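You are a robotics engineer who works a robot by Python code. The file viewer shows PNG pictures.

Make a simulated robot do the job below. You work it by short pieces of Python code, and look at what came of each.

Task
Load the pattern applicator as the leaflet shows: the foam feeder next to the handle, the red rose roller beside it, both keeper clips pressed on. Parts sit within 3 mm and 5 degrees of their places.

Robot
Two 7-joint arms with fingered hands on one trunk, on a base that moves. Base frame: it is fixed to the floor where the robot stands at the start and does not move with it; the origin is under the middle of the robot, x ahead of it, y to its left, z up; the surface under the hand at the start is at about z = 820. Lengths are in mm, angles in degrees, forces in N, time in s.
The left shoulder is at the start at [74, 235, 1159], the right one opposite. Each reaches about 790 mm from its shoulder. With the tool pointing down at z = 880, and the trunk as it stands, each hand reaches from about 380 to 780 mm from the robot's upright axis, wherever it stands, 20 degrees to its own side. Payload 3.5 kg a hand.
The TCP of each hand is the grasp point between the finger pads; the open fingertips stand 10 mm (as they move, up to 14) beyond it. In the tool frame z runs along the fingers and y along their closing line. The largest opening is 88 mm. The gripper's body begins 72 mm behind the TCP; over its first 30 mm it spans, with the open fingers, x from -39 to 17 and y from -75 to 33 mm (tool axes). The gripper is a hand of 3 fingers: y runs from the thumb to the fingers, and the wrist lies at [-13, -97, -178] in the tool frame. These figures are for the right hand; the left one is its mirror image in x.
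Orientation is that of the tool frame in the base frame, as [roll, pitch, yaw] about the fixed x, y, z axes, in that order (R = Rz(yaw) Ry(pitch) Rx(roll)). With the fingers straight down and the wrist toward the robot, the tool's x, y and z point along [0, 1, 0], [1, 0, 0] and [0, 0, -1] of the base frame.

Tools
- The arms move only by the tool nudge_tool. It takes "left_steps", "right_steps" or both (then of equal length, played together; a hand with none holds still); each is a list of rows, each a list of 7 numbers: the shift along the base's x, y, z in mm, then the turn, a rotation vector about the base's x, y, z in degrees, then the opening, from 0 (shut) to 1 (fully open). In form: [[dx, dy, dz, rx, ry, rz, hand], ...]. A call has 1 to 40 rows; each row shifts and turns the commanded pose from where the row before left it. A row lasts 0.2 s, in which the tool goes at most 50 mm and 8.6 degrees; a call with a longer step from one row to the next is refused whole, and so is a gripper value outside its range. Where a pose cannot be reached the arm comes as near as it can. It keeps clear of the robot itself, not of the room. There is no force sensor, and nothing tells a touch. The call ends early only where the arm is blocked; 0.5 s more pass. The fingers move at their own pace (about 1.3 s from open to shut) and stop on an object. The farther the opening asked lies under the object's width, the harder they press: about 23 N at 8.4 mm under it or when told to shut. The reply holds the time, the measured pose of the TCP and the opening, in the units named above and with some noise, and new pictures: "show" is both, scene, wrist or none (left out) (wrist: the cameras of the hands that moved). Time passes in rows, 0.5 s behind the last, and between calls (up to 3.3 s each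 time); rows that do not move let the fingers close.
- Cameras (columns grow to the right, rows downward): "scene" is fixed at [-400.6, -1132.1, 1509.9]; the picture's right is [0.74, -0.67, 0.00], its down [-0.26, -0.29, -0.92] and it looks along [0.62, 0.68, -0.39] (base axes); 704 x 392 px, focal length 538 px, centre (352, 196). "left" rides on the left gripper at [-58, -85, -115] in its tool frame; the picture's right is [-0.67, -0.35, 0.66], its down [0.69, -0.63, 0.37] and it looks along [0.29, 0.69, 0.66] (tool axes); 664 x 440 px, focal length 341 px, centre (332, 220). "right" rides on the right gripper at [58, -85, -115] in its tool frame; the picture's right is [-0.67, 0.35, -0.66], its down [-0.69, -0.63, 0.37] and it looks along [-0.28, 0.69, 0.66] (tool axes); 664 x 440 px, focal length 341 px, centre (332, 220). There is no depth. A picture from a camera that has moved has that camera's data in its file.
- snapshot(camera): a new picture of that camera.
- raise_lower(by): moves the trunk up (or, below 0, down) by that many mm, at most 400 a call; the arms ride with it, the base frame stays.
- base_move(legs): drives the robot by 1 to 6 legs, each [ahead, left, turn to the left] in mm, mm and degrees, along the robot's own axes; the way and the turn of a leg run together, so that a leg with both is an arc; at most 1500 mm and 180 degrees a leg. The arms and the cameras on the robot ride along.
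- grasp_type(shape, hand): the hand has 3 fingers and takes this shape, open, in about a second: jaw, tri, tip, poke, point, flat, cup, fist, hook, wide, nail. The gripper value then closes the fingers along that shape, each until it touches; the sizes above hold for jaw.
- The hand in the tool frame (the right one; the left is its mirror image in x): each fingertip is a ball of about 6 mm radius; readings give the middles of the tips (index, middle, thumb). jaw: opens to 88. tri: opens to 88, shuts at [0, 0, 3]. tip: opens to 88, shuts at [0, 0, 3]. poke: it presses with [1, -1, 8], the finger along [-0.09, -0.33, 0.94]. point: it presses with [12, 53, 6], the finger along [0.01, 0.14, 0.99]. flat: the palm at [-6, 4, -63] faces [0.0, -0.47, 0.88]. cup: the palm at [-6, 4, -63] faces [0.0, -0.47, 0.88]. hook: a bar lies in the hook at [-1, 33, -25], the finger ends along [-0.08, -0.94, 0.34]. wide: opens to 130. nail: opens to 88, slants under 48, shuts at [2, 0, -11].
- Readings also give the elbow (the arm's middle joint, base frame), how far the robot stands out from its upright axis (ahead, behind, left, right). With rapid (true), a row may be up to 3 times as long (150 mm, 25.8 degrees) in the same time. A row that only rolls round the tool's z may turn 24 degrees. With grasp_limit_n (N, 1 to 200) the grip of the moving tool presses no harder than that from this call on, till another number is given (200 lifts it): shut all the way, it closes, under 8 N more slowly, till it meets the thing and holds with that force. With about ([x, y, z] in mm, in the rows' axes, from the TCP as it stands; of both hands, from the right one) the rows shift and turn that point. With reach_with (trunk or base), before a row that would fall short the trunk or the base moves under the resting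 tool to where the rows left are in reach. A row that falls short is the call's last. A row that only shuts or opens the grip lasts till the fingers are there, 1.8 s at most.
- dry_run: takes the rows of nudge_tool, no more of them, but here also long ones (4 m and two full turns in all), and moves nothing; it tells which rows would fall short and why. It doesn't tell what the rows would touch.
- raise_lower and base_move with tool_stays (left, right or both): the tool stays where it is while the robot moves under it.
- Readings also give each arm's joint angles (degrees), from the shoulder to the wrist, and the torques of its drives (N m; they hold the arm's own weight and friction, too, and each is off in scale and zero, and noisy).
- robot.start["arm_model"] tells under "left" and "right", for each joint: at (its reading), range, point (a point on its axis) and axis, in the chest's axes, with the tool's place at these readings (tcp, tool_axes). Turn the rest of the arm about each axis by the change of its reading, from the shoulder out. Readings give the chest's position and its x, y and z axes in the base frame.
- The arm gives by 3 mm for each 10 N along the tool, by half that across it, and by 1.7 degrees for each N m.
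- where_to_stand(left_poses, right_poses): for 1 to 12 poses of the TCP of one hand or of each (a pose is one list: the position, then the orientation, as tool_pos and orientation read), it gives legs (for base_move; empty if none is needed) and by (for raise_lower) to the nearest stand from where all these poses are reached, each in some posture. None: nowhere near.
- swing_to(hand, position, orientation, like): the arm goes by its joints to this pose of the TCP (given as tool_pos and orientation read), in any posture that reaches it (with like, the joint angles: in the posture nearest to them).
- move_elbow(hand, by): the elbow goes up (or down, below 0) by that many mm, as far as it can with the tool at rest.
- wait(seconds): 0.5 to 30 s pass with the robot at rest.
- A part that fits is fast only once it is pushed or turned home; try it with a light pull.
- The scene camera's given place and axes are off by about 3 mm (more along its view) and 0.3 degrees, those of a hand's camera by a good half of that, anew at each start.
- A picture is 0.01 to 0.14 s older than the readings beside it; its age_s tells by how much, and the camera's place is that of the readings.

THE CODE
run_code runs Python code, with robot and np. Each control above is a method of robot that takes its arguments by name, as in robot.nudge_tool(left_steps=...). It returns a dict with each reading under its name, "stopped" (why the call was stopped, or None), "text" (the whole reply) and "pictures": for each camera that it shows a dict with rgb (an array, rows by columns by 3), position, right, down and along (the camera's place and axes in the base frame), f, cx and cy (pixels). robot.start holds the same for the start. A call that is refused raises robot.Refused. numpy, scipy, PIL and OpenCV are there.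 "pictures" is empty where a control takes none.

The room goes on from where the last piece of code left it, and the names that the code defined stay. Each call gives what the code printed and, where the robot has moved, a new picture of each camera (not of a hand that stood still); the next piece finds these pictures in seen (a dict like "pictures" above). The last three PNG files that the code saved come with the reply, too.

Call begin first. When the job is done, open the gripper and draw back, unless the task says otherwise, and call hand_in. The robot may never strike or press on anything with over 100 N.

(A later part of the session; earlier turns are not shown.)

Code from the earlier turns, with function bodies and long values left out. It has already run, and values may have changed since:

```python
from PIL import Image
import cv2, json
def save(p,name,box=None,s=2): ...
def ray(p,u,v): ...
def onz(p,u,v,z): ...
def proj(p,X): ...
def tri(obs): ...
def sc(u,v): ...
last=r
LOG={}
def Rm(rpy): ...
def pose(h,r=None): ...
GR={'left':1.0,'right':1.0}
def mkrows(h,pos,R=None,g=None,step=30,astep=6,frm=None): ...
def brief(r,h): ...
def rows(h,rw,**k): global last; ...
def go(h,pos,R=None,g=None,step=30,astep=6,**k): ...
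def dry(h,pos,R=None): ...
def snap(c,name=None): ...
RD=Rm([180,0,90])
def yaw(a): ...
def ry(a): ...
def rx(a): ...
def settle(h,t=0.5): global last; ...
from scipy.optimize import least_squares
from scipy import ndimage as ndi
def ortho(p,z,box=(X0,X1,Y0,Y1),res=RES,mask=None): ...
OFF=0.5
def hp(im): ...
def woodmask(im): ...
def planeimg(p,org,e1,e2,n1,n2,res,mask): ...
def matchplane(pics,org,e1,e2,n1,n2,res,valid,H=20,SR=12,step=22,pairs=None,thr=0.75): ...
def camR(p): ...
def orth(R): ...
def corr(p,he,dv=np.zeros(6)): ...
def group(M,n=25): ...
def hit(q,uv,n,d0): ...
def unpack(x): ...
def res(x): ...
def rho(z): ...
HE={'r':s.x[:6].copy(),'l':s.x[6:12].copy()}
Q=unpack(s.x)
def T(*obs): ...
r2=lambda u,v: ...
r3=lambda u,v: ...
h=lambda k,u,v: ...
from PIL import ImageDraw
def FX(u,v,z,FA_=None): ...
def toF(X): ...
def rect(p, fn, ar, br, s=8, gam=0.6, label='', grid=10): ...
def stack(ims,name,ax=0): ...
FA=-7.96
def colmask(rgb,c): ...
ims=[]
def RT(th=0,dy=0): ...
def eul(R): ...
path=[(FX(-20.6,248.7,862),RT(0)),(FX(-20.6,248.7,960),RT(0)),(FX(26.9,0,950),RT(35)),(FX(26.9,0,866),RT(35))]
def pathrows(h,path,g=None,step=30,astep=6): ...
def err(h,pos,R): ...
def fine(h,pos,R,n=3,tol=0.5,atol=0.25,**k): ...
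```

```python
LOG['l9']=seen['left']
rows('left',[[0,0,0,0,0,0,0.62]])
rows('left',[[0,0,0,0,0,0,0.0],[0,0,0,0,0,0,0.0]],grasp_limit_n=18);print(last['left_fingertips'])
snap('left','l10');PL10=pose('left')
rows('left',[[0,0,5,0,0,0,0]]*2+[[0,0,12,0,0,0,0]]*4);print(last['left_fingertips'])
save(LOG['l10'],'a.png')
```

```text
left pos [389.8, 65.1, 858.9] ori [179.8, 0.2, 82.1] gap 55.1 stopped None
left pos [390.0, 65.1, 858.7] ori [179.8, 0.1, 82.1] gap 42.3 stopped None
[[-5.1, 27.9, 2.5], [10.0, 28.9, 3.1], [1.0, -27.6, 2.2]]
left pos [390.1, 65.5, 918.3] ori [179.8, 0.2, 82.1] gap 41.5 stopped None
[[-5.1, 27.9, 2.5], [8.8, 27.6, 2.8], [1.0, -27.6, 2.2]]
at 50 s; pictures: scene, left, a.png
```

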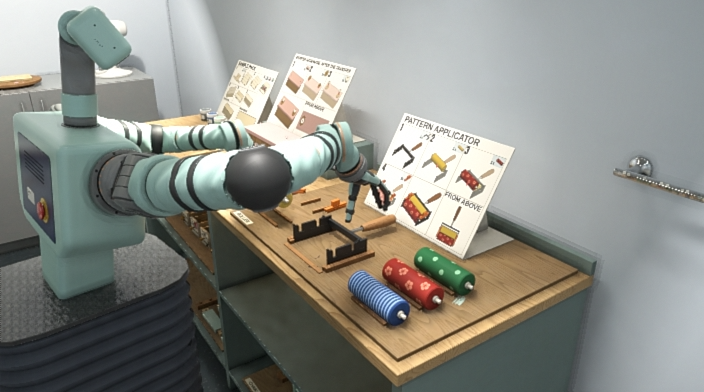

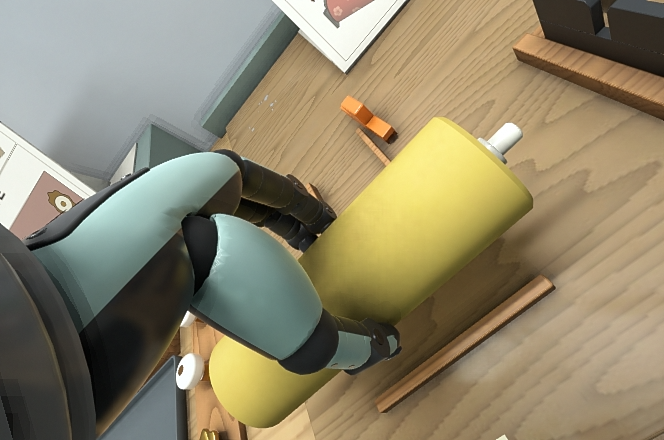

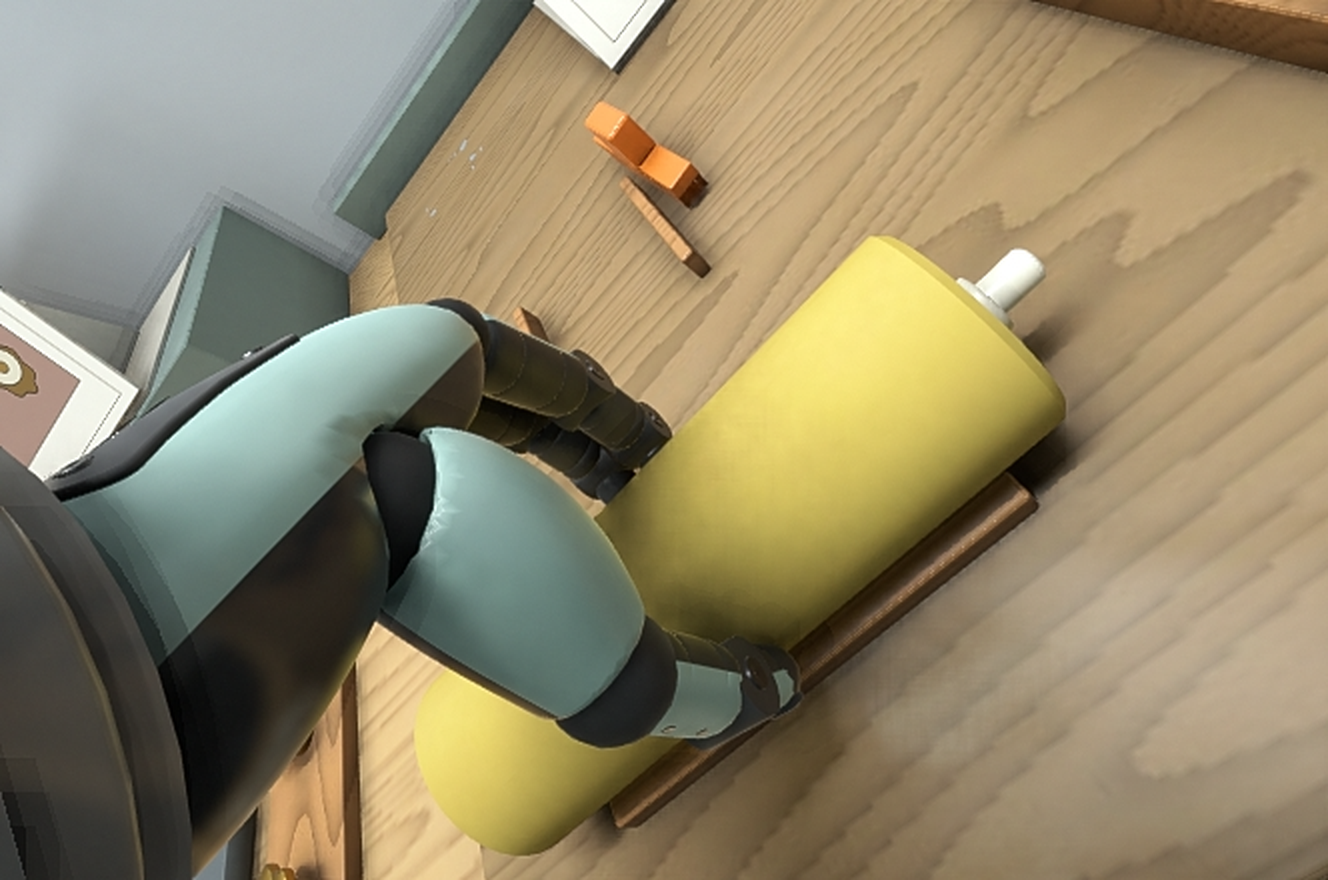

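```python
go('left',FX(-10,200,950),RT(10))
go('left',FX(26.9,0,935),RT(35),step=25,astep=4); settle('left')
go('right',[335,-370,1000],ry(5)*yaw(15)*RD); settle('right');brief(last,'left')
def fix(p,hd): return corr(p,HE[hd[0]])
Q['l11']=fix(snap('left','l11'),'l');Q['r12']=fix(snap('right','r12'),'r')
print(last['text'])
save(Q['l11'],'a.png');save(Q['r12'],'b.png')
```

```text
left pos [394.0, 16.3, 949.8] ori [170.1, -0.2, 82.2] gap 41.5 stopped None
left pos [402.0, -187.7, 934.8] ori [144.9, -0.3, 81.9] gap 40.7 stopped None
left pos [401.9, -188.0, 934.8] ori [144.9, -0.2, 81.9] gap 40.7 stopped None
right pos [335.8, -370.5, 1000.2] ori [-175.4, -1.0, 104.9] gap 87.7 stopped None
right pos [335.8, -370.4, 1000.2] ori [-175.4, -1.0, 104.9] gap 87.7 stopped None
left pos [402.1, -187.8, 934.7] ori [144.9, -0.2, 81.9] gap 40.7 stopped None
t: 54.8
left_tool_pos: [402.1, -187.8, 934.7]
left_orientation: [144.9, -0.2, 81.9]
left_finger_gap: 40.7
left_shape: jaw
left_fingertips: [[-4.7, 26.9, 3.2], [8.8, 27.6, 2.8], [-0.3, -29.1, 1.3]]
left_joint angles: [78.8, -0.2, -73.1, 76.5, 24.4, -99.0, 118.3]
left_joint torques: [12.36, -0.12, 4.67, 1.41, -0.6, -0.25, 0.01]
left_elbow: [197.9, 136.9, 1040.1]
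right_tool_pos: [335.8, -370.4, 1000.2]
right_orientation: [-175.4, -1.0, 104.9]
right_finger_gap: 87.7
right_shape: jaw
right_fingertips: [[4.9, 48.8, 1.7], [-8.6, 50.6, 2.8], [0.4, -50.0, 0.7]]
right_joint angles: [62.1, 100.7, -54.5, 113.6, 107.8, -60.1, 35.7]
right_joint torques: [7.3, 8.25, 6.54, -0.68, -0.03, 0.28, 0.13]
right_elbow: [-2.6, -523.2, 1218.7]
trunk travel left (down, up): [-225.0, 230.0]
robot x, y, heading: [-139.0, 0.3, 0.1]
stands out: [581.0, 251.0, 310.0, 598.0]
chest position: [-125.0, -2.0, 1148.6]
chest axes: [[0.9898, -0.0019, -0.1426], [0.0022, 1.0, 0.0022], [0.1426, -0.0025, 0.9898]]
at 55 s; pictures: scene, right, left, a.png, b.png
```

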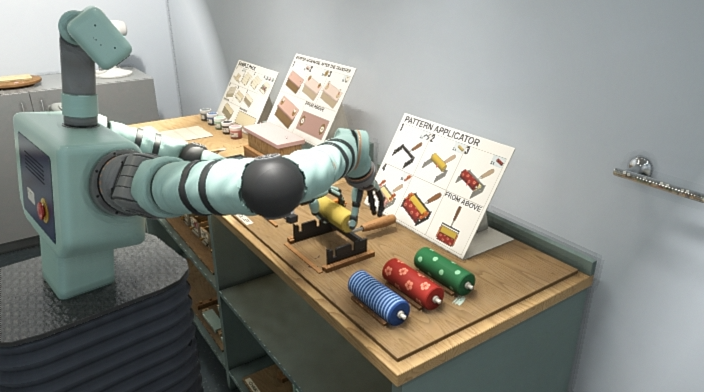

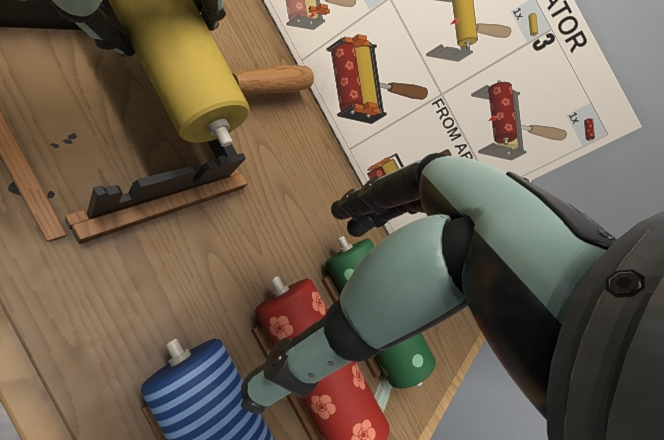

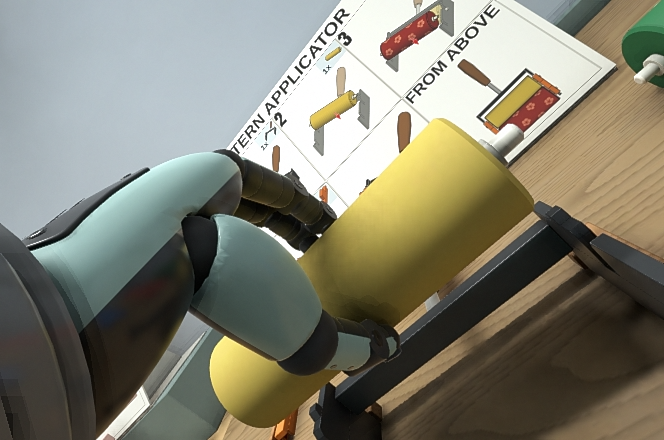

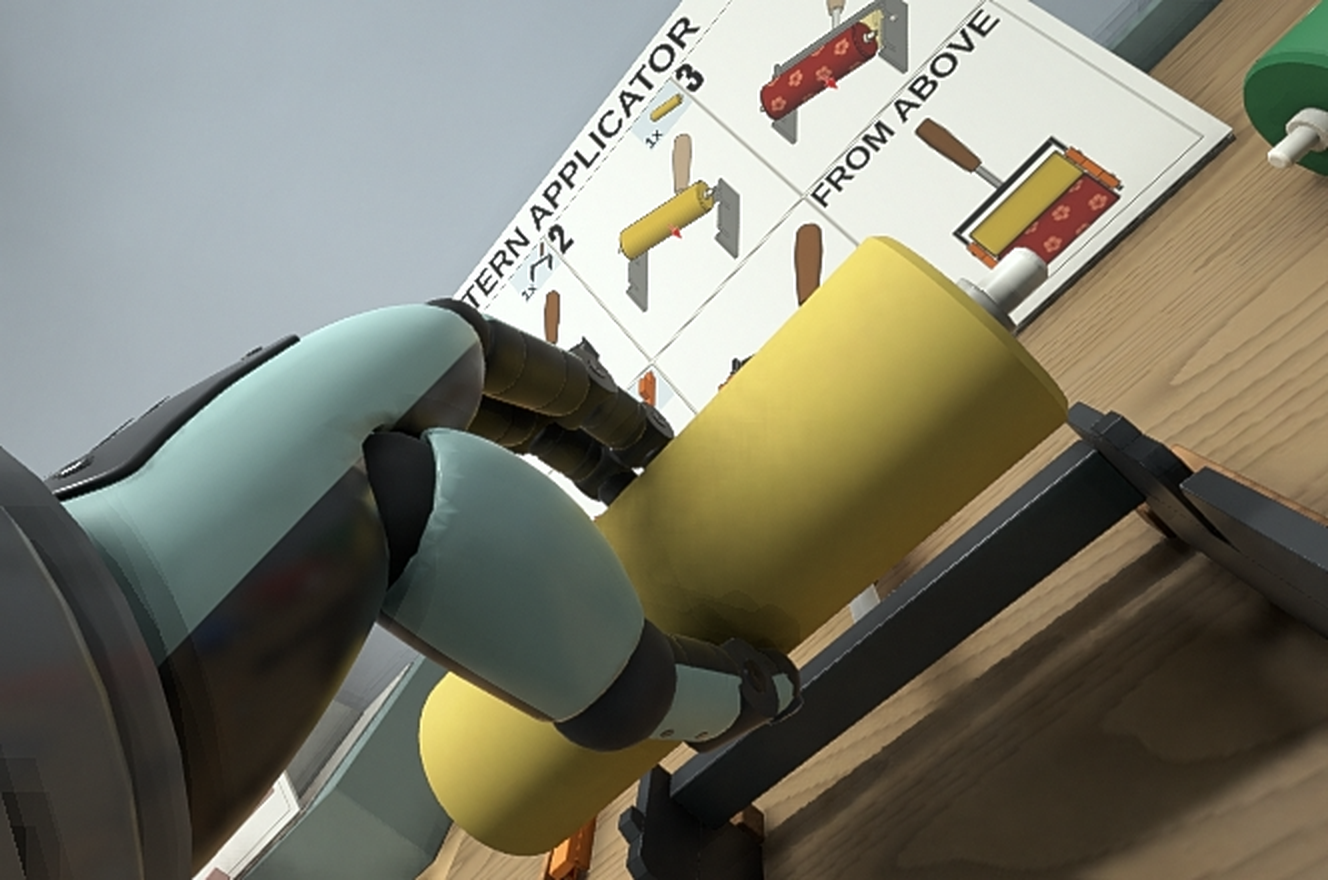

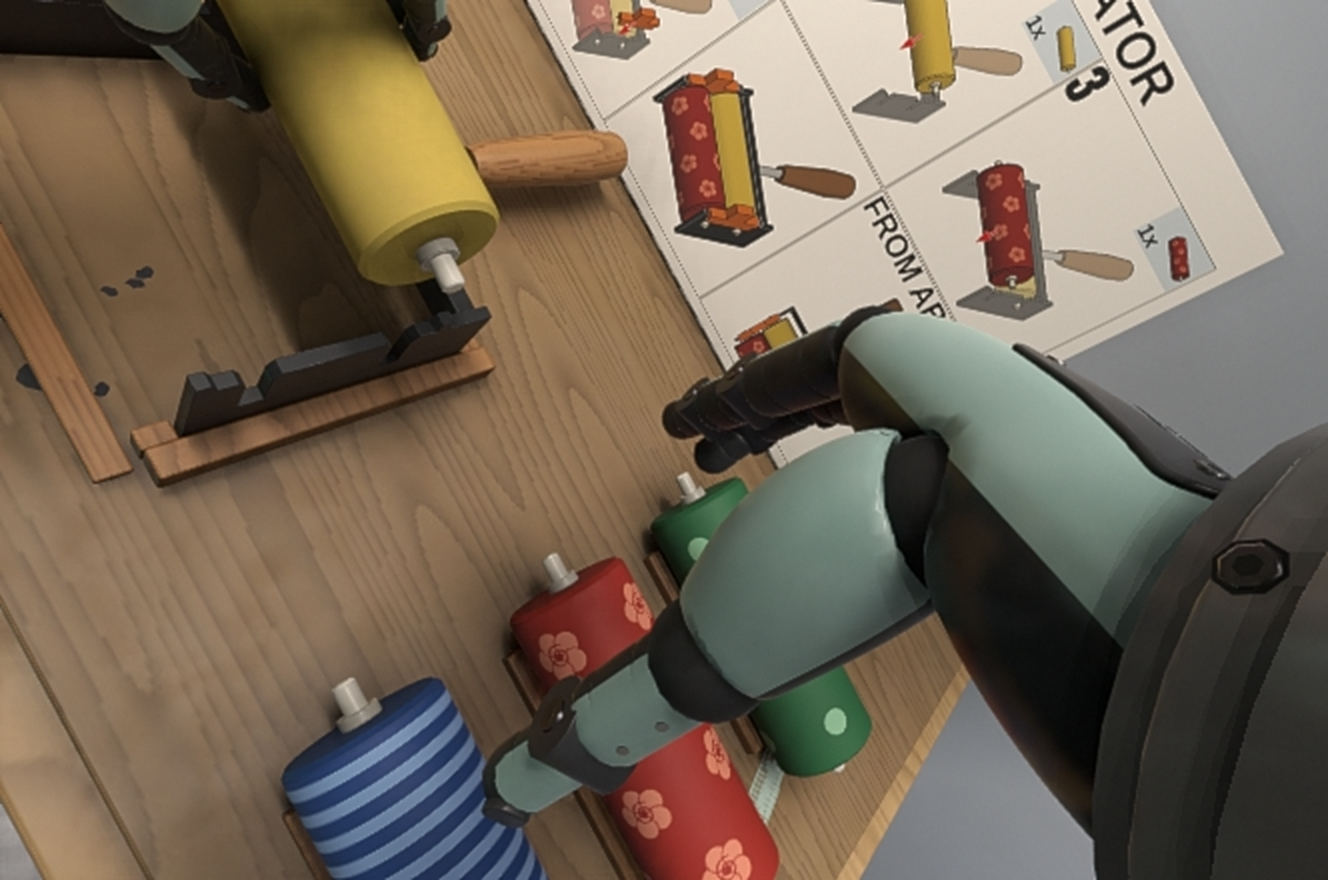

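```python
from scipy.spatial import ConvexHull
def raxes(x):
    c=FX(x[0],x[1],x[2]);a=(yaw(FA+x[3])*rx(x[4])).apply([0,1,0]);e1=np.cross(a,[0,0,1.]);e1/=np.linalg.norm(e1);return c,a,e1,np.cross(a,e1)
def rpts(x,circ,n=96):
    c,a,e1,e2=raxes(x);t=np.arange(n)*2*np.pi/n
    return np.concatenate([c+a*s_+r_*(np.outer(np.cos(t),e1)+np.outer(np.sin(t),e2)) for s_,r_ in circ])
def rparts(R): return [[(-75,R-1.5),(-73,R),(73,R),(75,R-1.5)],[(-90,4),(-79,4)],[(90,4),(79,4)],[(-79,7),(-75,7)],[(79,7),(75,7)]]
def outline(q,X,sp=3):
    uv=proj(q,X);hv=ConvexHull(uv).vertices;out=[]
    for i,j in zip(hv,np.roll(hv,-1)):
        d=uv[j]-uv[i];L=np.linalg.norm(d);n=np.array([d[1],-d[0]])/L
        m=max(1,int(L/sp))
        for t in (np.arange(m)+.5)/m: out.append((i,j,t,n[0],n[1]))
    return np.array(out)
def edge(q,uv,n,W=4,feat=None):
    t=np.arange(-W-1,W+1.01,.25);G=uv[:,None,:]+t[None,:,None]*n[:,None,:]-OFF
    img=q['rgb'].astype(np.float32) if feat is None else feat
    pr=cv2.remap(img,G[...,0].astype(np.float32),G[...,1].astype(np.float32),cv2.INTER_LINEAR)
    if pr.ndim==2: pr=pr[...,None]
    g=np.linalg.norm(ndi.gaussian_filter1d(pr,2,axis=1,order=1),axis=2)*4
    gw=g*np.exp(-t**2/(2*W**2));i=gw[:,4:-4].argmax(1)+4;r_=np.arange(len(uv))
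    a,b,c=g[r_,i-1],g[r_,i],g[r_,i+1];sub=np.clip((a-c)/(2*(a-2*b+c)-1e-6),-1,1)
    ok=(b>7)&(uv[:,0]>6)&(uv[:,0]<q['rgb'].shape[1]-6)&(uv[:,1]>6)&(uv[:,1]<q['rgb'].shape[0]-6)
    return uv+n*(t[i]+sub*.25)[:,None],ok
def inside(q,X,uv,m=2):
    h_=ConvexHull(proj(q,X));return (uv@h_.equations[:,:2].T+h_.equations[:,2]).max(1)<m
def fitroller(views,x0,R,col,Ws=(6,4,3,2,2)):
    x=np.array(x0,float);parts=rparts(R)
    for W in Ws:
        obs=[]
        for q in views:
            cm=cv2.dilate(colmask(q['rgb'],col).astype(np.uint8),np.ones((3,3)))
            for ip,c in enumerate(parts[:3]):
                X=rpts(x,c);o=outline(q,X);i,j,t=o[:,0].astype(int),o[:,1].astype(int),o[:,2:3]
                uv=proj(q,X[i]*(1-t)+X[j]*t);tg,ok=edge(q,uv,o[:,3:],W)
                if ip==0:
                    ins=np.clip((tg-o[:,3:]*3).astype(int),0,[cm.shape[1]-1,cm.shape[0]-1]);ok&=cm[ins[:,1],ins[:,0]]>0
                else:
                    ok&=~inside(q,rpts(x,parts[ip+2]),uv,1)
                    c_,a_,_,_=raxes(x);sg=np.sign(c[0][0])
                    if sg*((q['position']-c_)@a_)<75: ok&=~inside(q,rpts(x,parts[0]),uv,2)
                    ins=np.clip((tg-o[:,3:]*2).astype(int),0,[cm.shape[1]-1,cm.shape[0]-1]);ok&=q['rgb'][ins[:,1],ins[:,0]].min(1)>90
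                obs.append((q,c,i[ok],j[ok],t[ok],o[ok,3:],tg[ok],1 if ip==0 else .6))
        def f(x):
            out=[]
            for q,c,i,j,t,n,tg,w in obs:
                X=rpts(x,c);out.append(w*((proj(q,X[i]*(1-t)+X[j]*t)-tg)*n).sum(1))
            return np.concatenate(out)
        so=least_squares(f,x,loss='cauchy',f_scale=0.5);x=so.x
    print('roller u,v,z,yaw,roll',x,'med',np.median(abs(so.fun)).round(2),'n',len(so.fun),' ends',toF(raxes(x)[0]+83*raxes(x)[1]),toF(raxes(x)[0]-83*raxes(x)[1]))
    return x
PROF=[(-47,832),(-47,886.5),(-41,886.5),(-41,882),(-33.7,882),(-31.3,879),(-31.3,860),(-22.5,860),(-22.5,879),(-20.1,882),(20.1,882),(22.5,879),(22.5,860),(31.3,860),(31.3,879),(33.7,882),(41,882),(41,886.5),(47,886.5),(47,882),(70,882),(70,832),(-47,832)]
def overlay(q,name,rollers=(),box=None,s_=3,extra=(),frame=True):
    im=Image.fromarray(q['rgb']);box=box or (0,0,im.width,im.height)
    im=im.crop(box);im=im.resize((int(im.width*s_),int(im.height*s_)),Image.LANCZOS)
    im=Image.fromarray((255*(np.array(im)/255.)**.7).astype(np.uint8));d=ImageDraw.Draw(im)
    def line(uv,c): d.line([tuple(p) for p in (uv-box[:2])*s_],fill=c)
    if frame:
        for v in (80.2,85.8,-80.2,-85.8):
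            a=np.array(PROF);line(proj(q,FX(a[:,0],v,a[:,1])),(0,255,255))
    for x,R in rollers:
        for c in rparts(R):
            uv=proj(q,rpts(x,c));hv=ConvexHull(uv).vertices;line(uv[np.r_[hv,hv[0]]],(255,0,255))
    for X in extra: line(proj(q,X),(0,255,0))
    im.save(name)
xy=fitroller([Q['l11'],Q['r12']],[27,1,934,0,0],25,'y')
fitroller([Q['l11']],xy,25,'y');fitroller([Q['r12']],xy,25,'y')
overlay(Q['l11'],'a.png',[(xy,25)],(200,80,664,440),3);overlay(Q['r12'],'b.png',[(xy,25)],(40,0,300,260),5)
print(toF(pose('left')[0]))
```

```text
roller u,v,z,yaw,roll [ 26.36   0.46 931.6    0.66  -0.01] med 0.33 n 329  ends [ 25.4   83.45 931.59] [ 27.31 -82.54 931.61]
roller u,v,z,yaw,roll [ 25.12   0.52 931.76  -0.54  -0.22] med 0.14 n 183  ends [ 25.9   83.52 931.44] [ 24.34 -82.47 932.09]
roller u,v,z,yaw,roll [ 26.9   -0.48 932.23  -1.66  -1.81] med 0.15 n 142  ends [ 29.31  82.44 929.61] [ 24.49 -83.41 934.86]
[ 26.9   -0.34 934.7 ]
at 55 s; pictures: a.png, b.png
```

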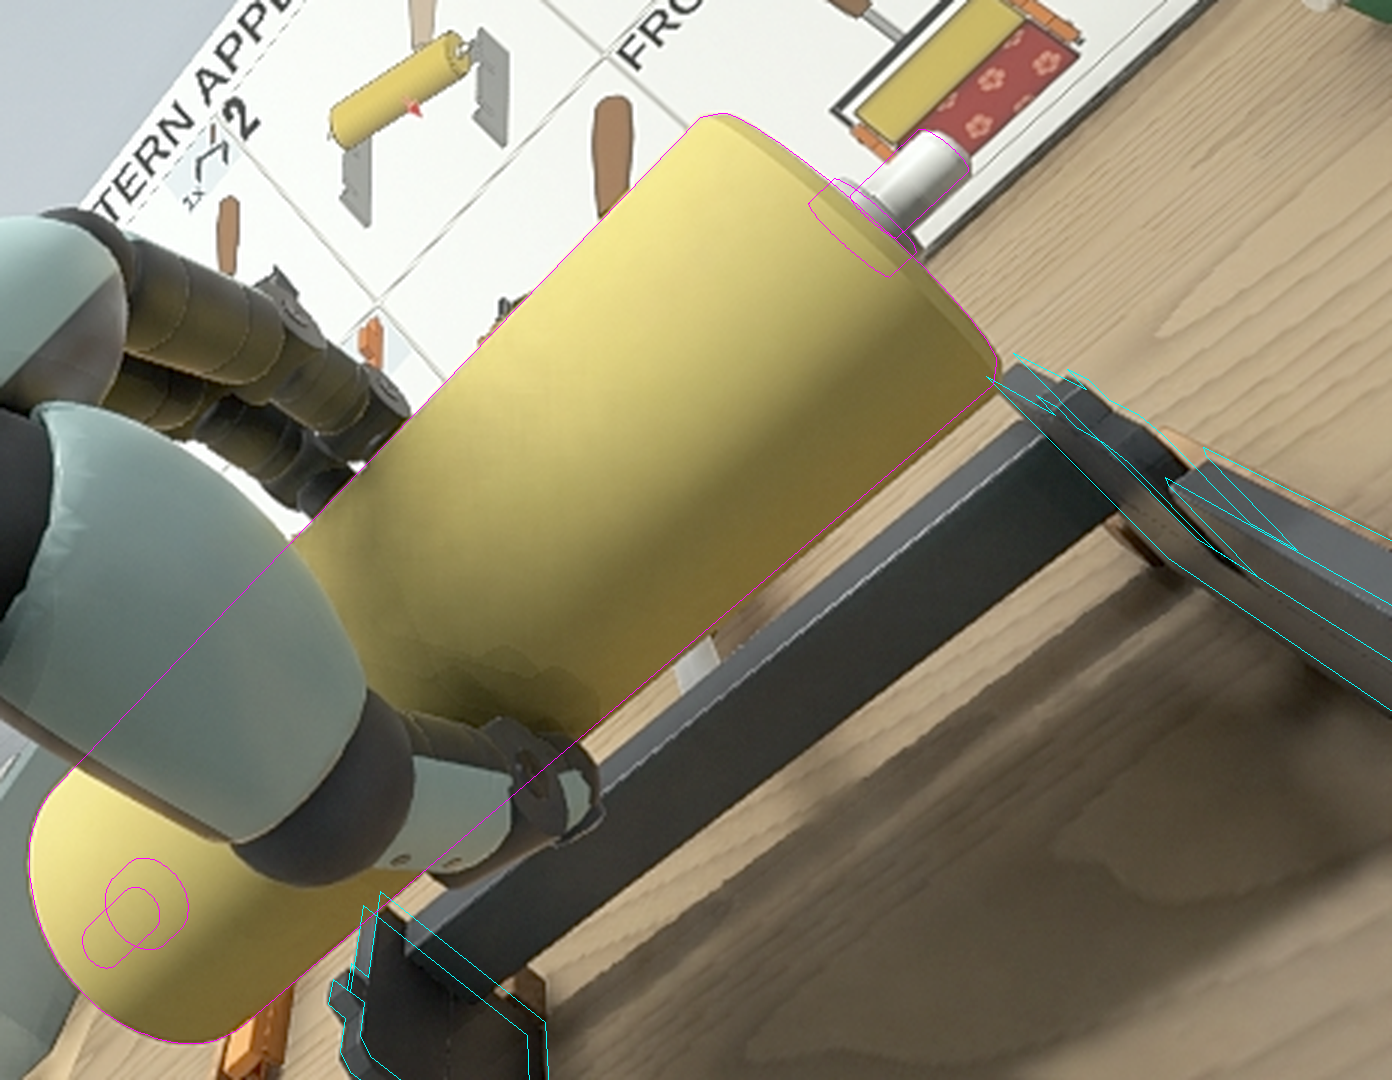

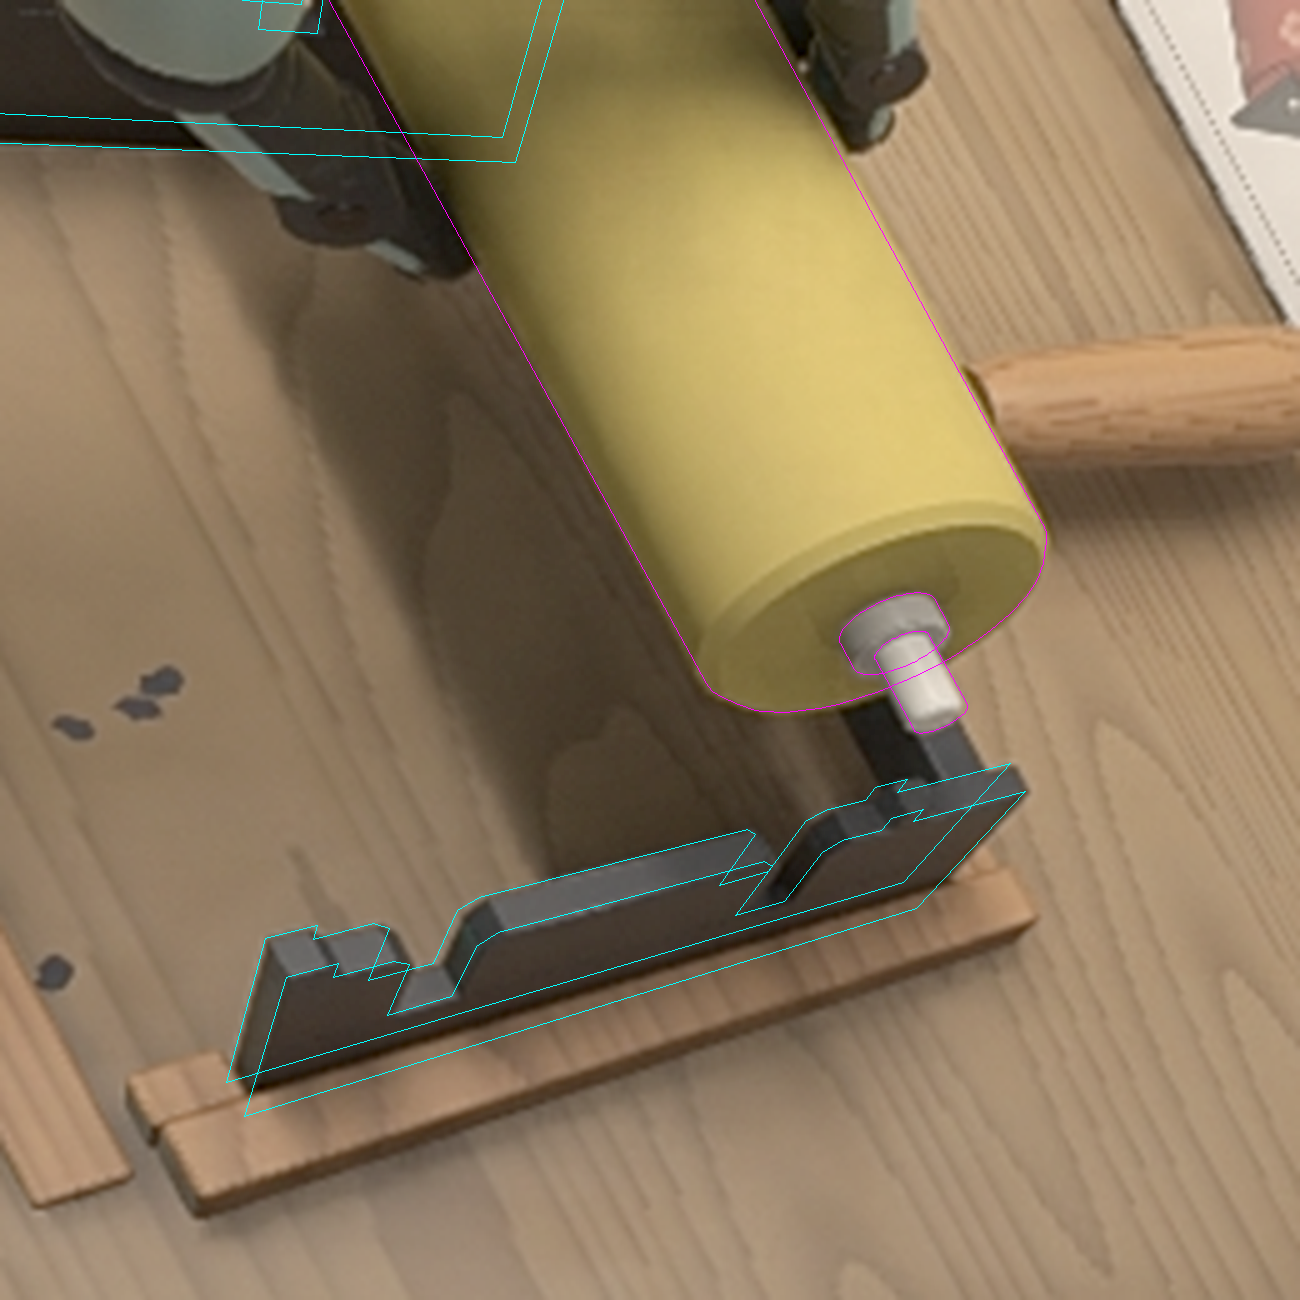

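```python
def dF(h,du,dv,dz,dyaw=0,droll=0,n=1,hold=1,g=None,dtilt=0,**k):
    d=yaw(FA).apply([du,dv,dz]);rv=yaw(FA).apply([droll,-dtilt,dyaw]);g=GR[h] if g is None else g
    r=rows(h,[list(map(float,list(d/n)+list(rv/n)+[g]))]*n+[[0,0,0,0,0,0,g]]*hold,**k);print('  F:',toF(pose(h)[0]));return r
def both():
    return fix(snap('left'),'l'),fix(snap('right'),'r')
dF('left',0.7,-0.3,-41,n=5,hold=2)
ql,qr=both()
xy=fitroller([ql,qr],xy+[0.7,0,-41,0,0],25.2,'y')
fitroller([ql],xy,25.2,'y')
overlay(ql,'a.png',[(xy,25.2)],(200,80,664,440),3);overlay(qr,'b.png',[(xy,25.2)],(60,40,280,260),5)
```

```text
left pos [396.7, -187.6, 899.2] ori [144.7, 0.0, 81.9] gap 28.1 stopped None
  F: [ 21.52  -0.89 899.2 ]
roller u,v,z,yaw,roll [ 27.84   0.12 889.8   -5.53  -3.29] med 0.72 n 104  ends [ 35.82  82.6  885.04] [ 19.85 -82.36 894.56]
roller u,v,z,yaw,roll [ 25.48  -1.25 889.97  -6.96  -4.16] med 0.22 n 48  ends [ 35.52  80.93 883.95] [ 15.45 -83.42 895.99]
at 57 s; pictures: scene, left, a.png, b.png
```

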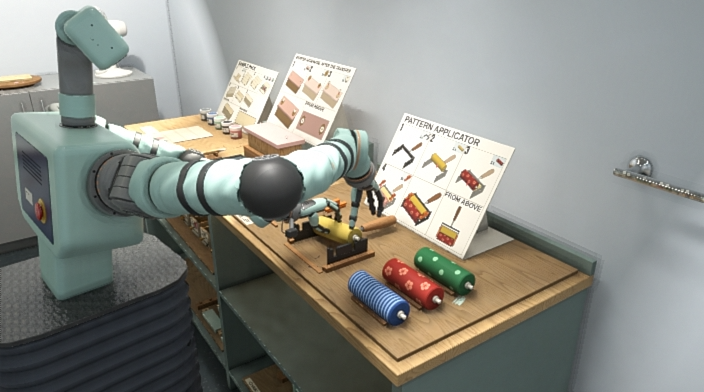

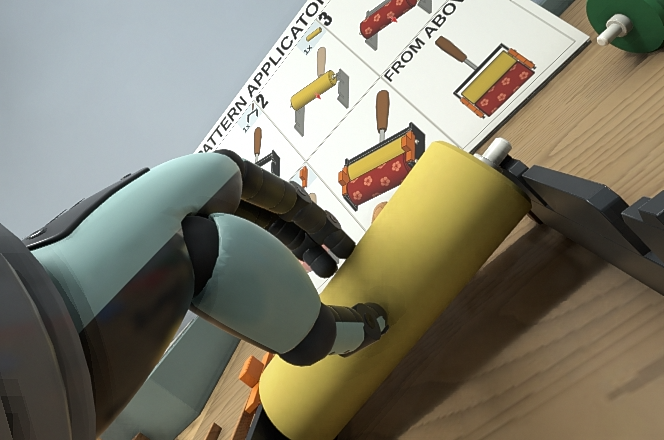

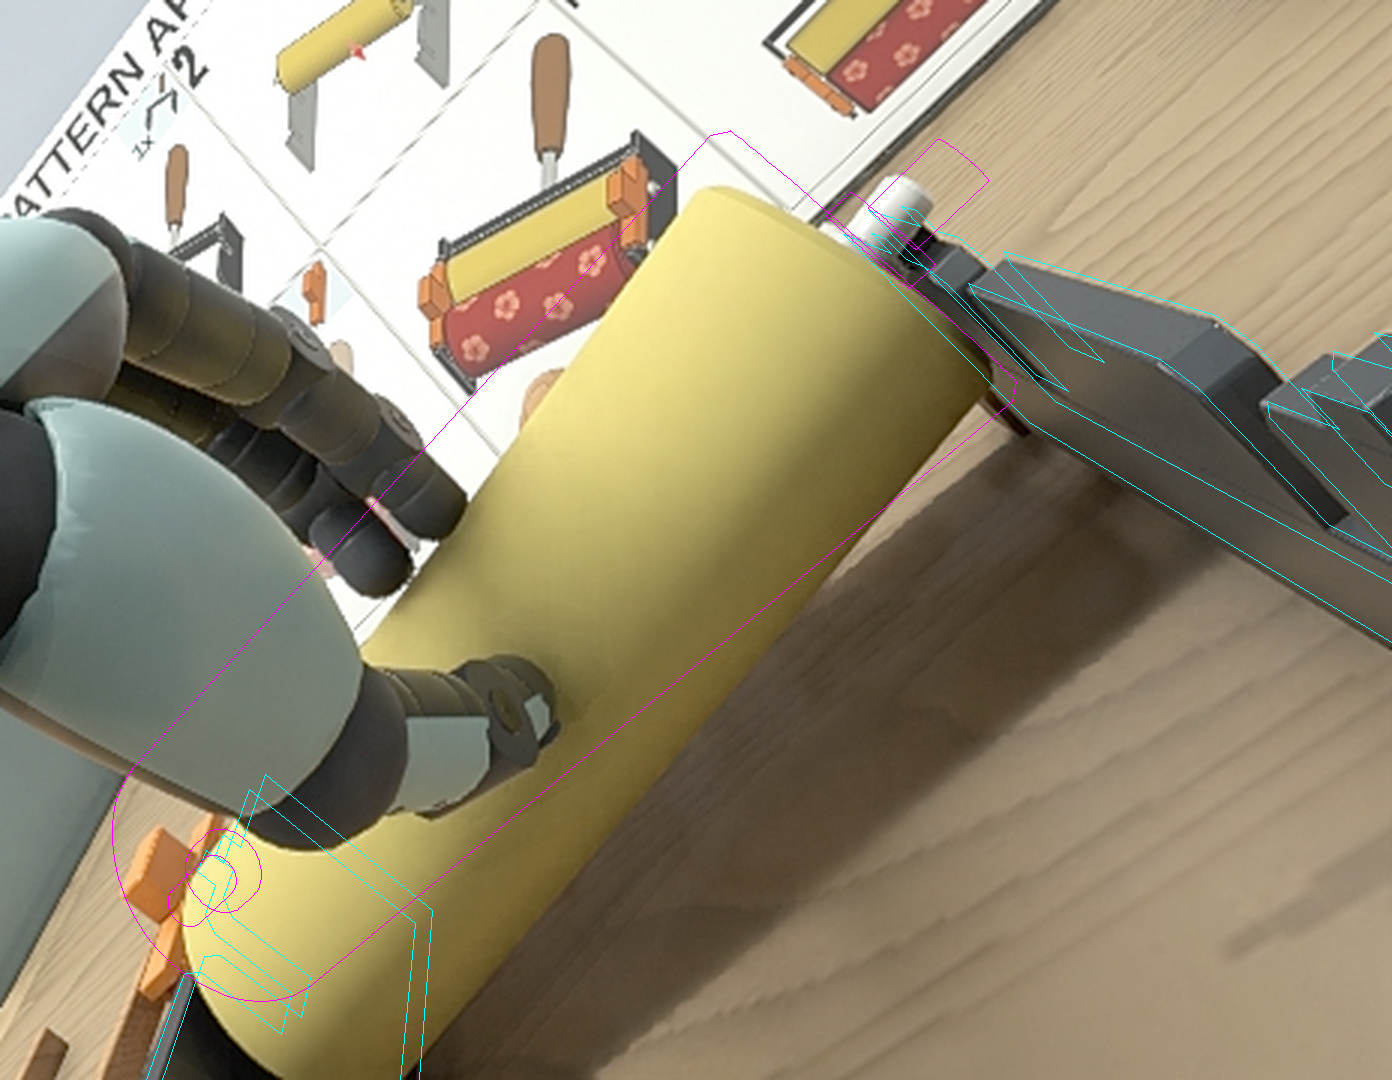

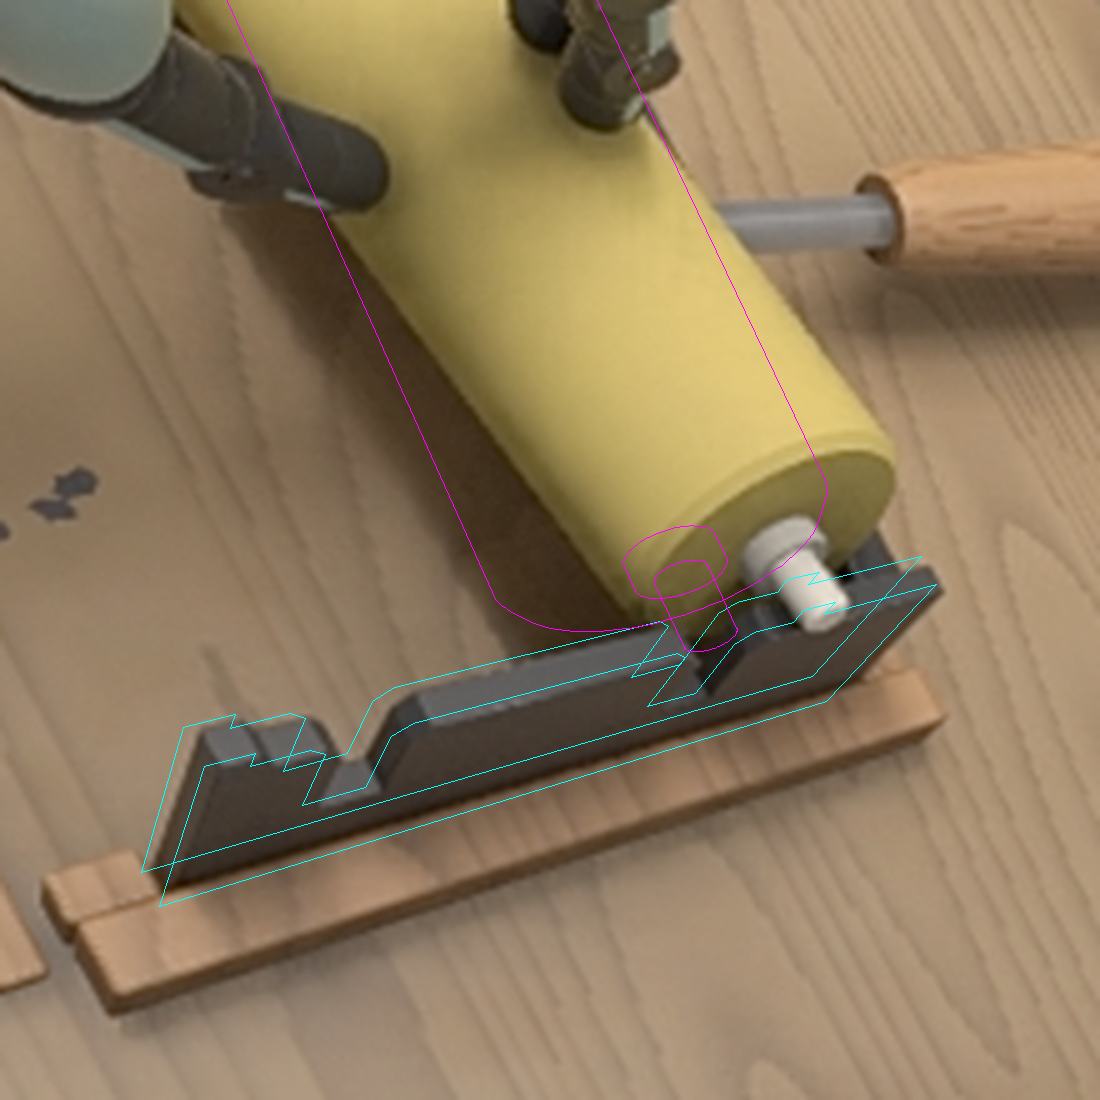

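```python
print(last['text'])
settle('left');print(last['text'])
ql,qr=both()
save(ql,'a.png');save(qr,'b.png',(0,0,332,260),4);save(snap('scene'),'c.png',(240,160,440,300),6)
```

```text
t: 56.6
left_tool_pos: [396.7, -187.6, 899.2]
left_orientation: [144.7, 0.0, 81.9]
left_finger_gap: 28.1
left_shape: jaw
left_fingertips: [[-4.1, 19.0, 2.3], [8.9, 18.2, 1.8], [0.1, -15.8, 0.7]]
left_joint angles: [76.0, -1.7, -76.3, 72.6, 20.0, -95.1, 120.1]
left_joint torques: [9.58, 2.55, 2.61, -2.29, 0.19, 0.15, -0.14]
left_elbow: [185.9, 134.0, 1022.9]
right_tool_pos: [334.2, -370.2, 1000.3]
right_orientation: [-175.5, -1.0, 105.0]
right_finger_gap: 87.7
right_shape: jaw
right_fingertips: [[4.9, 48.8, 1.7], [-8.6, 50.6, 2.8], [0.4, -50.0, 0.7]]
right_joint angles: [62.1, 100.1, -54.7, 113.1, 107.8, -60.3, 35.5]
right_joint torques: [7.67, 7.44, 6.48, -1.1, 0.02, 0.25, 0.04]
right_elbow: [0.4, -524.7, 1217.5]
left joints allow a turn about the tool's z of: [90.0, -30.0]
trunk travel left (down, up): [-225.0, 230.0]
robot x, y, heading: [-139.3, 0.4, 0.1]
stands out: [569.0, 251.0, 312.0, 597.0]
chest position: [-129.6, -0.7, 1148.3]
chest axes: [[0.9904, -0.0021, -0.1383], [0.0023, 1.0, 0.0011], [0.1383, -0.0014, 0.9904]]
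left pos [399.4, -187.1, 895.6] ori [145.0, 0.0, 81.8] gap 33.4 stopped None
t: 57.3
left_tool_pos: [399.4, -187.1, 895.6]
left_orientation: [145.0, 0.0, 81.8]
left_finger_gap: 33.4
left_shape: jaw
left_fingertips: [[-5.0, 22.0, 3.7], [9.1, 21.2, 2.3], [0.2, -23.5, 1.7]]
left_joint angles: [75.9, -1.6, -76.4, 72.5, 20.0, -94.8, 120.1]
left_joint torques: [10.98, 1.69, 4.09, -0.35, -0.32, -0.26, -0.02]
left_elbow: [186.0, 136.5, 1025.1]
right_tool_pos: [334.9, -370.4, 1000.1]
right_orientation: [-175.4, -1.0, 104.9]
right_finger_gap: 87.7
right_shape: jaw
right_fingertips: [[4.9, 48.8, 1.7], [-8.6, 50.6, 2.8], [0.4, -50.0, 0.7]]
right_joint angles: [62.1, 100.5, -54.6, 113.4, 107.8, -60.2, 35.7]
right_joint torques: [7.07, 7.73, 6.41, -0.74, -0.01, 0.25, 0.12]
right_elbow: [-0.5, -524.7, 1220.2]
trunk travel left (down, up): [-225.0, 230.0]
robot x, y, heading: [-139.0, 0.3, 0.1]
stands out: [574.0, 251.0, 311.0, 598.0]
chest position: [-127.3, -2.5, 1147.8]
chest axes: [[0.99, -0.0019, -0.1409], [0.0022, 1.0, 0.0018], [0.1409, -0.002, 0.99]]
at 57 s; pictures: scene, left, a.png, b.png, c.png
```

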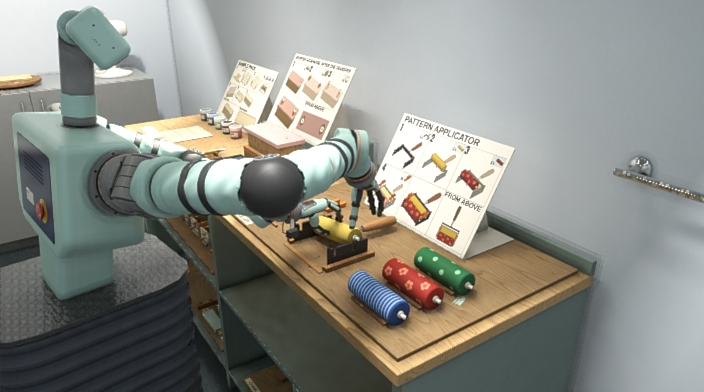

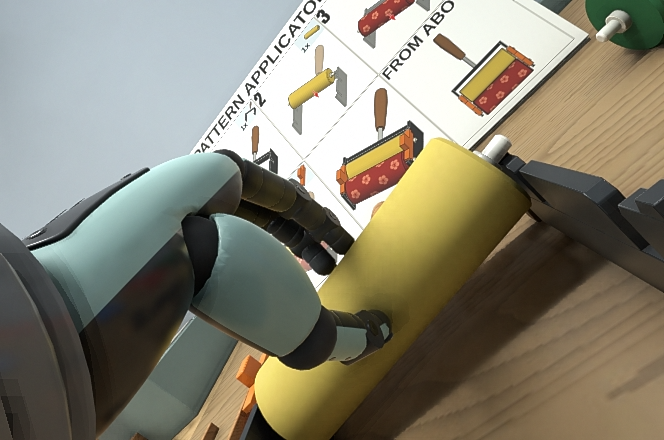

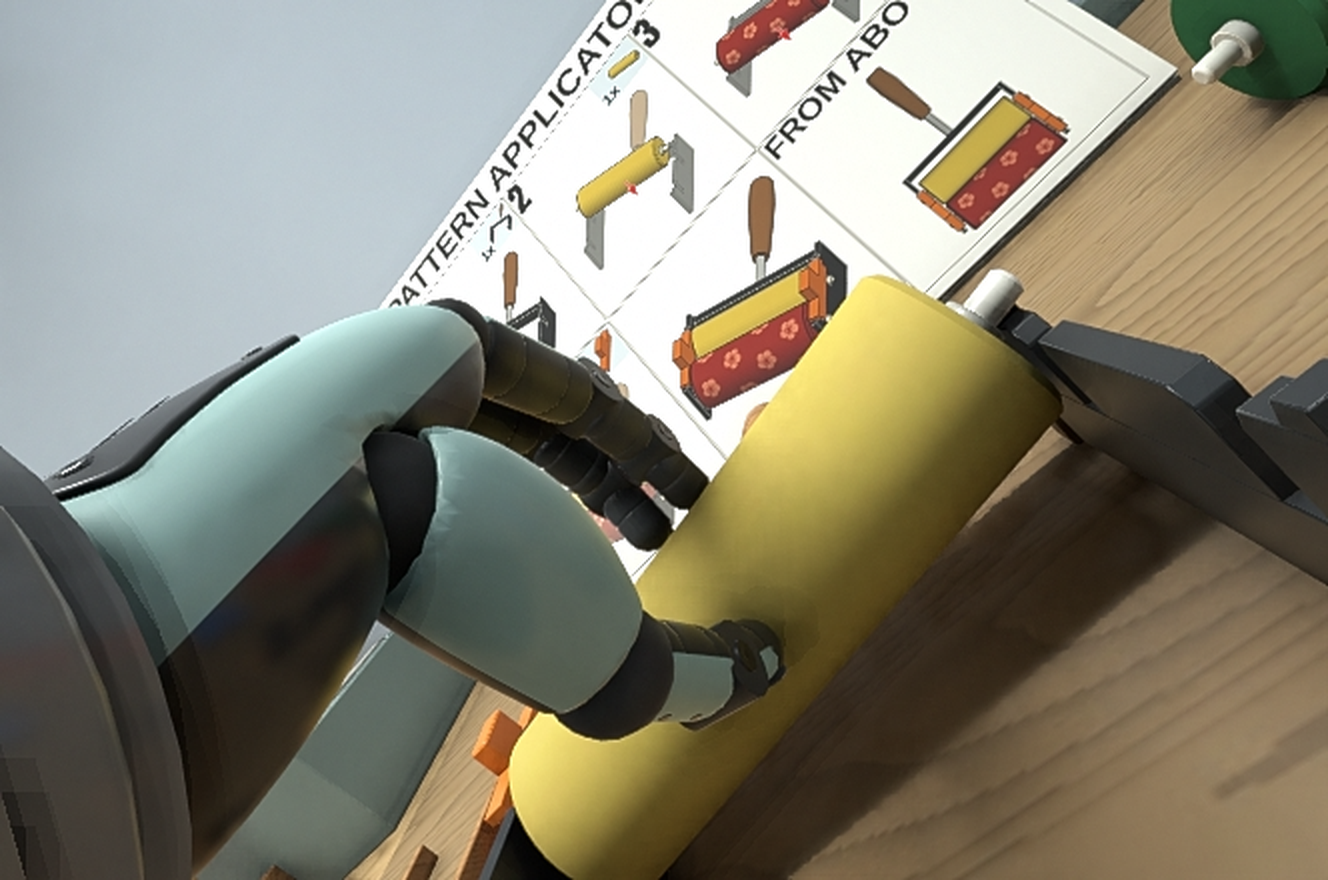

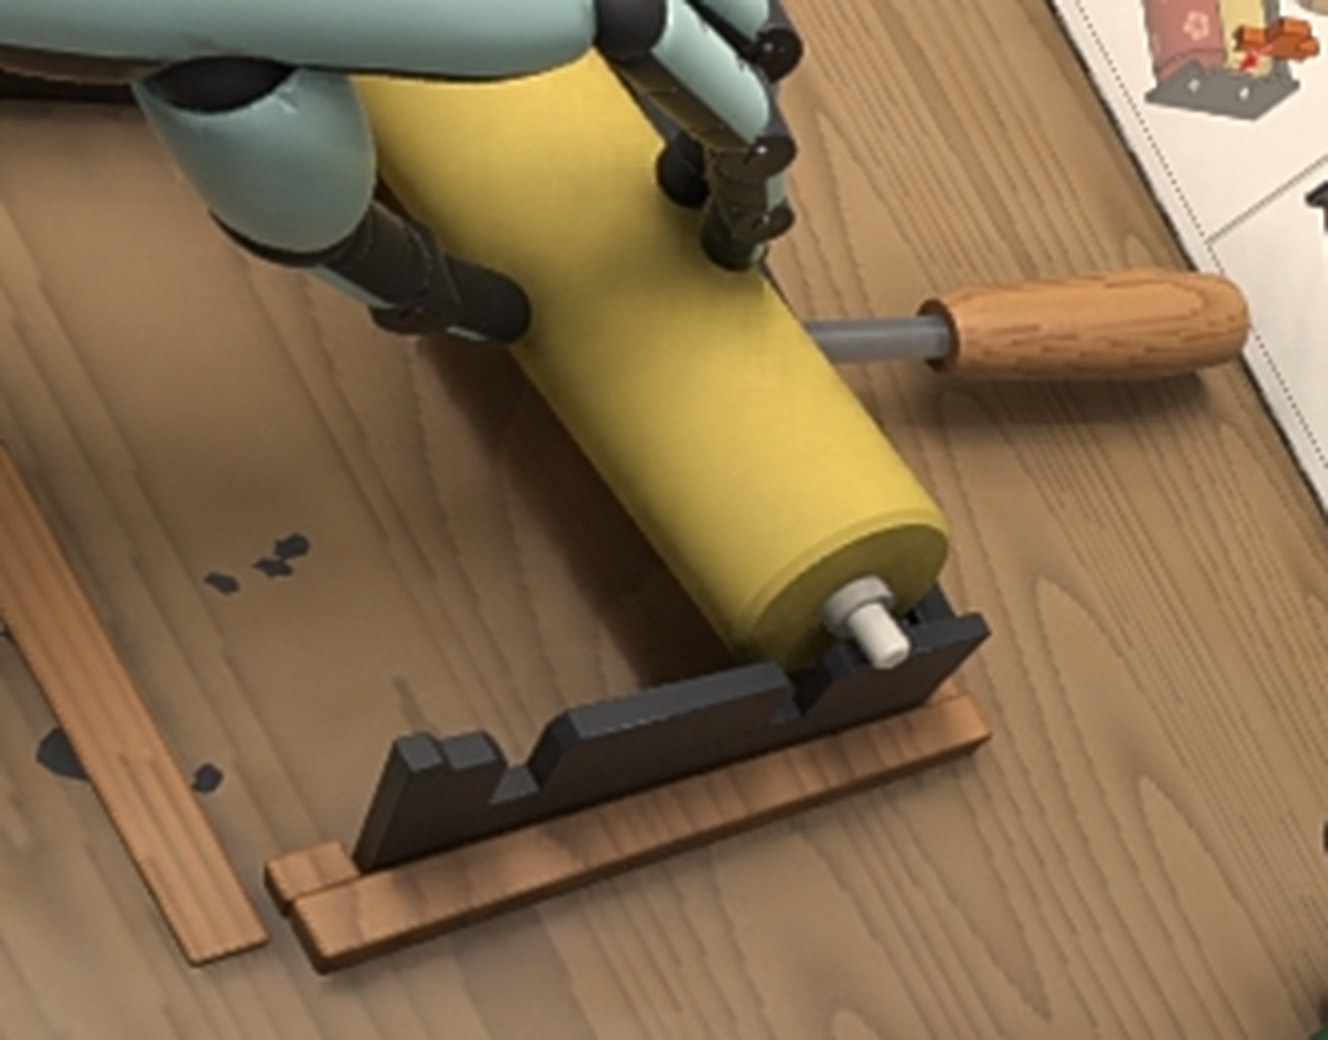

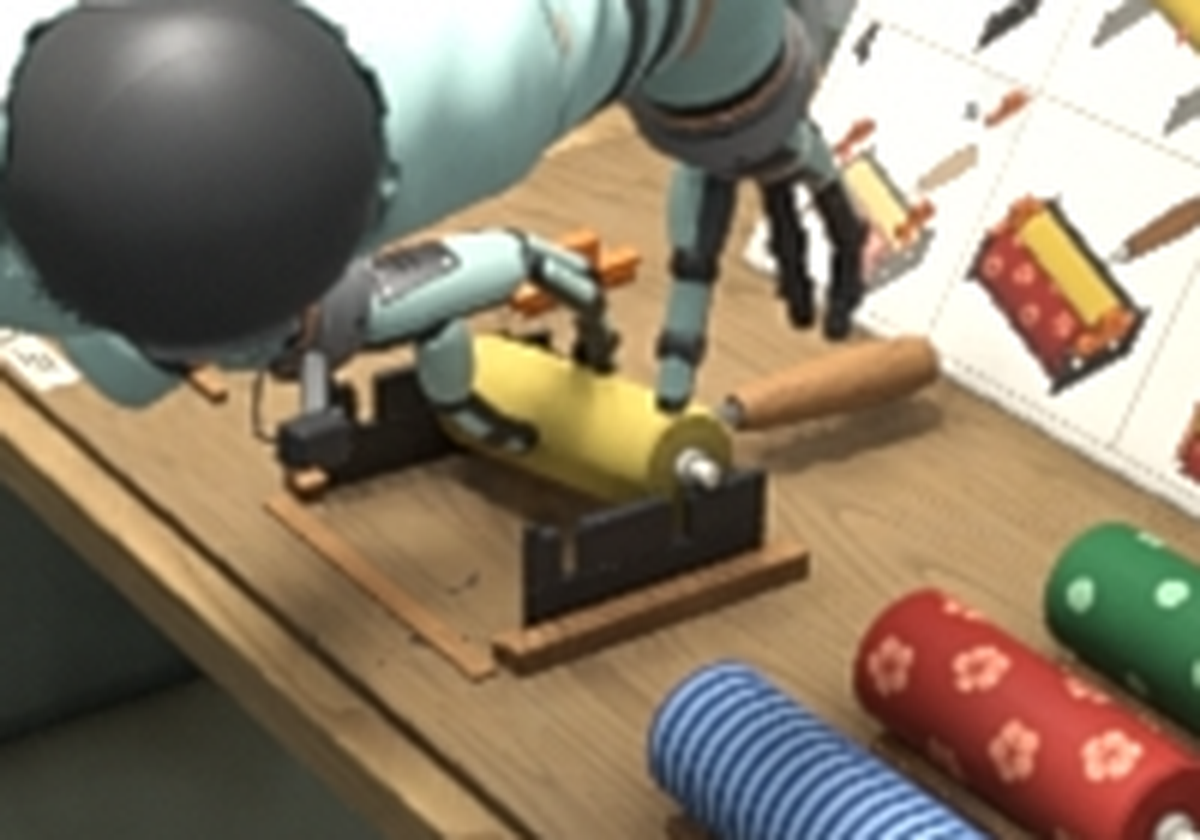

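```python
xy=fitroller([ql,qr],[35,0,881,6,-7],25.2,'y',Ws=(12,8,6,4,3,2,2))
overlay(ql,'a.png',[(xy,25.2)],(200,80,664,440),3);overlay(qr,'b.png',[(xy,25.2)],(40,0,300,260),5)
```

```text
roller u,v,z,yaw,roll [ 34.42   0.83 876.28   5.4   -7.62] med 0.28 n 315  ends [ 26.68  82.73 865.28] [ 42.16 -81.07 887.29]
at 57 s; pictures: a.png, b.png
```

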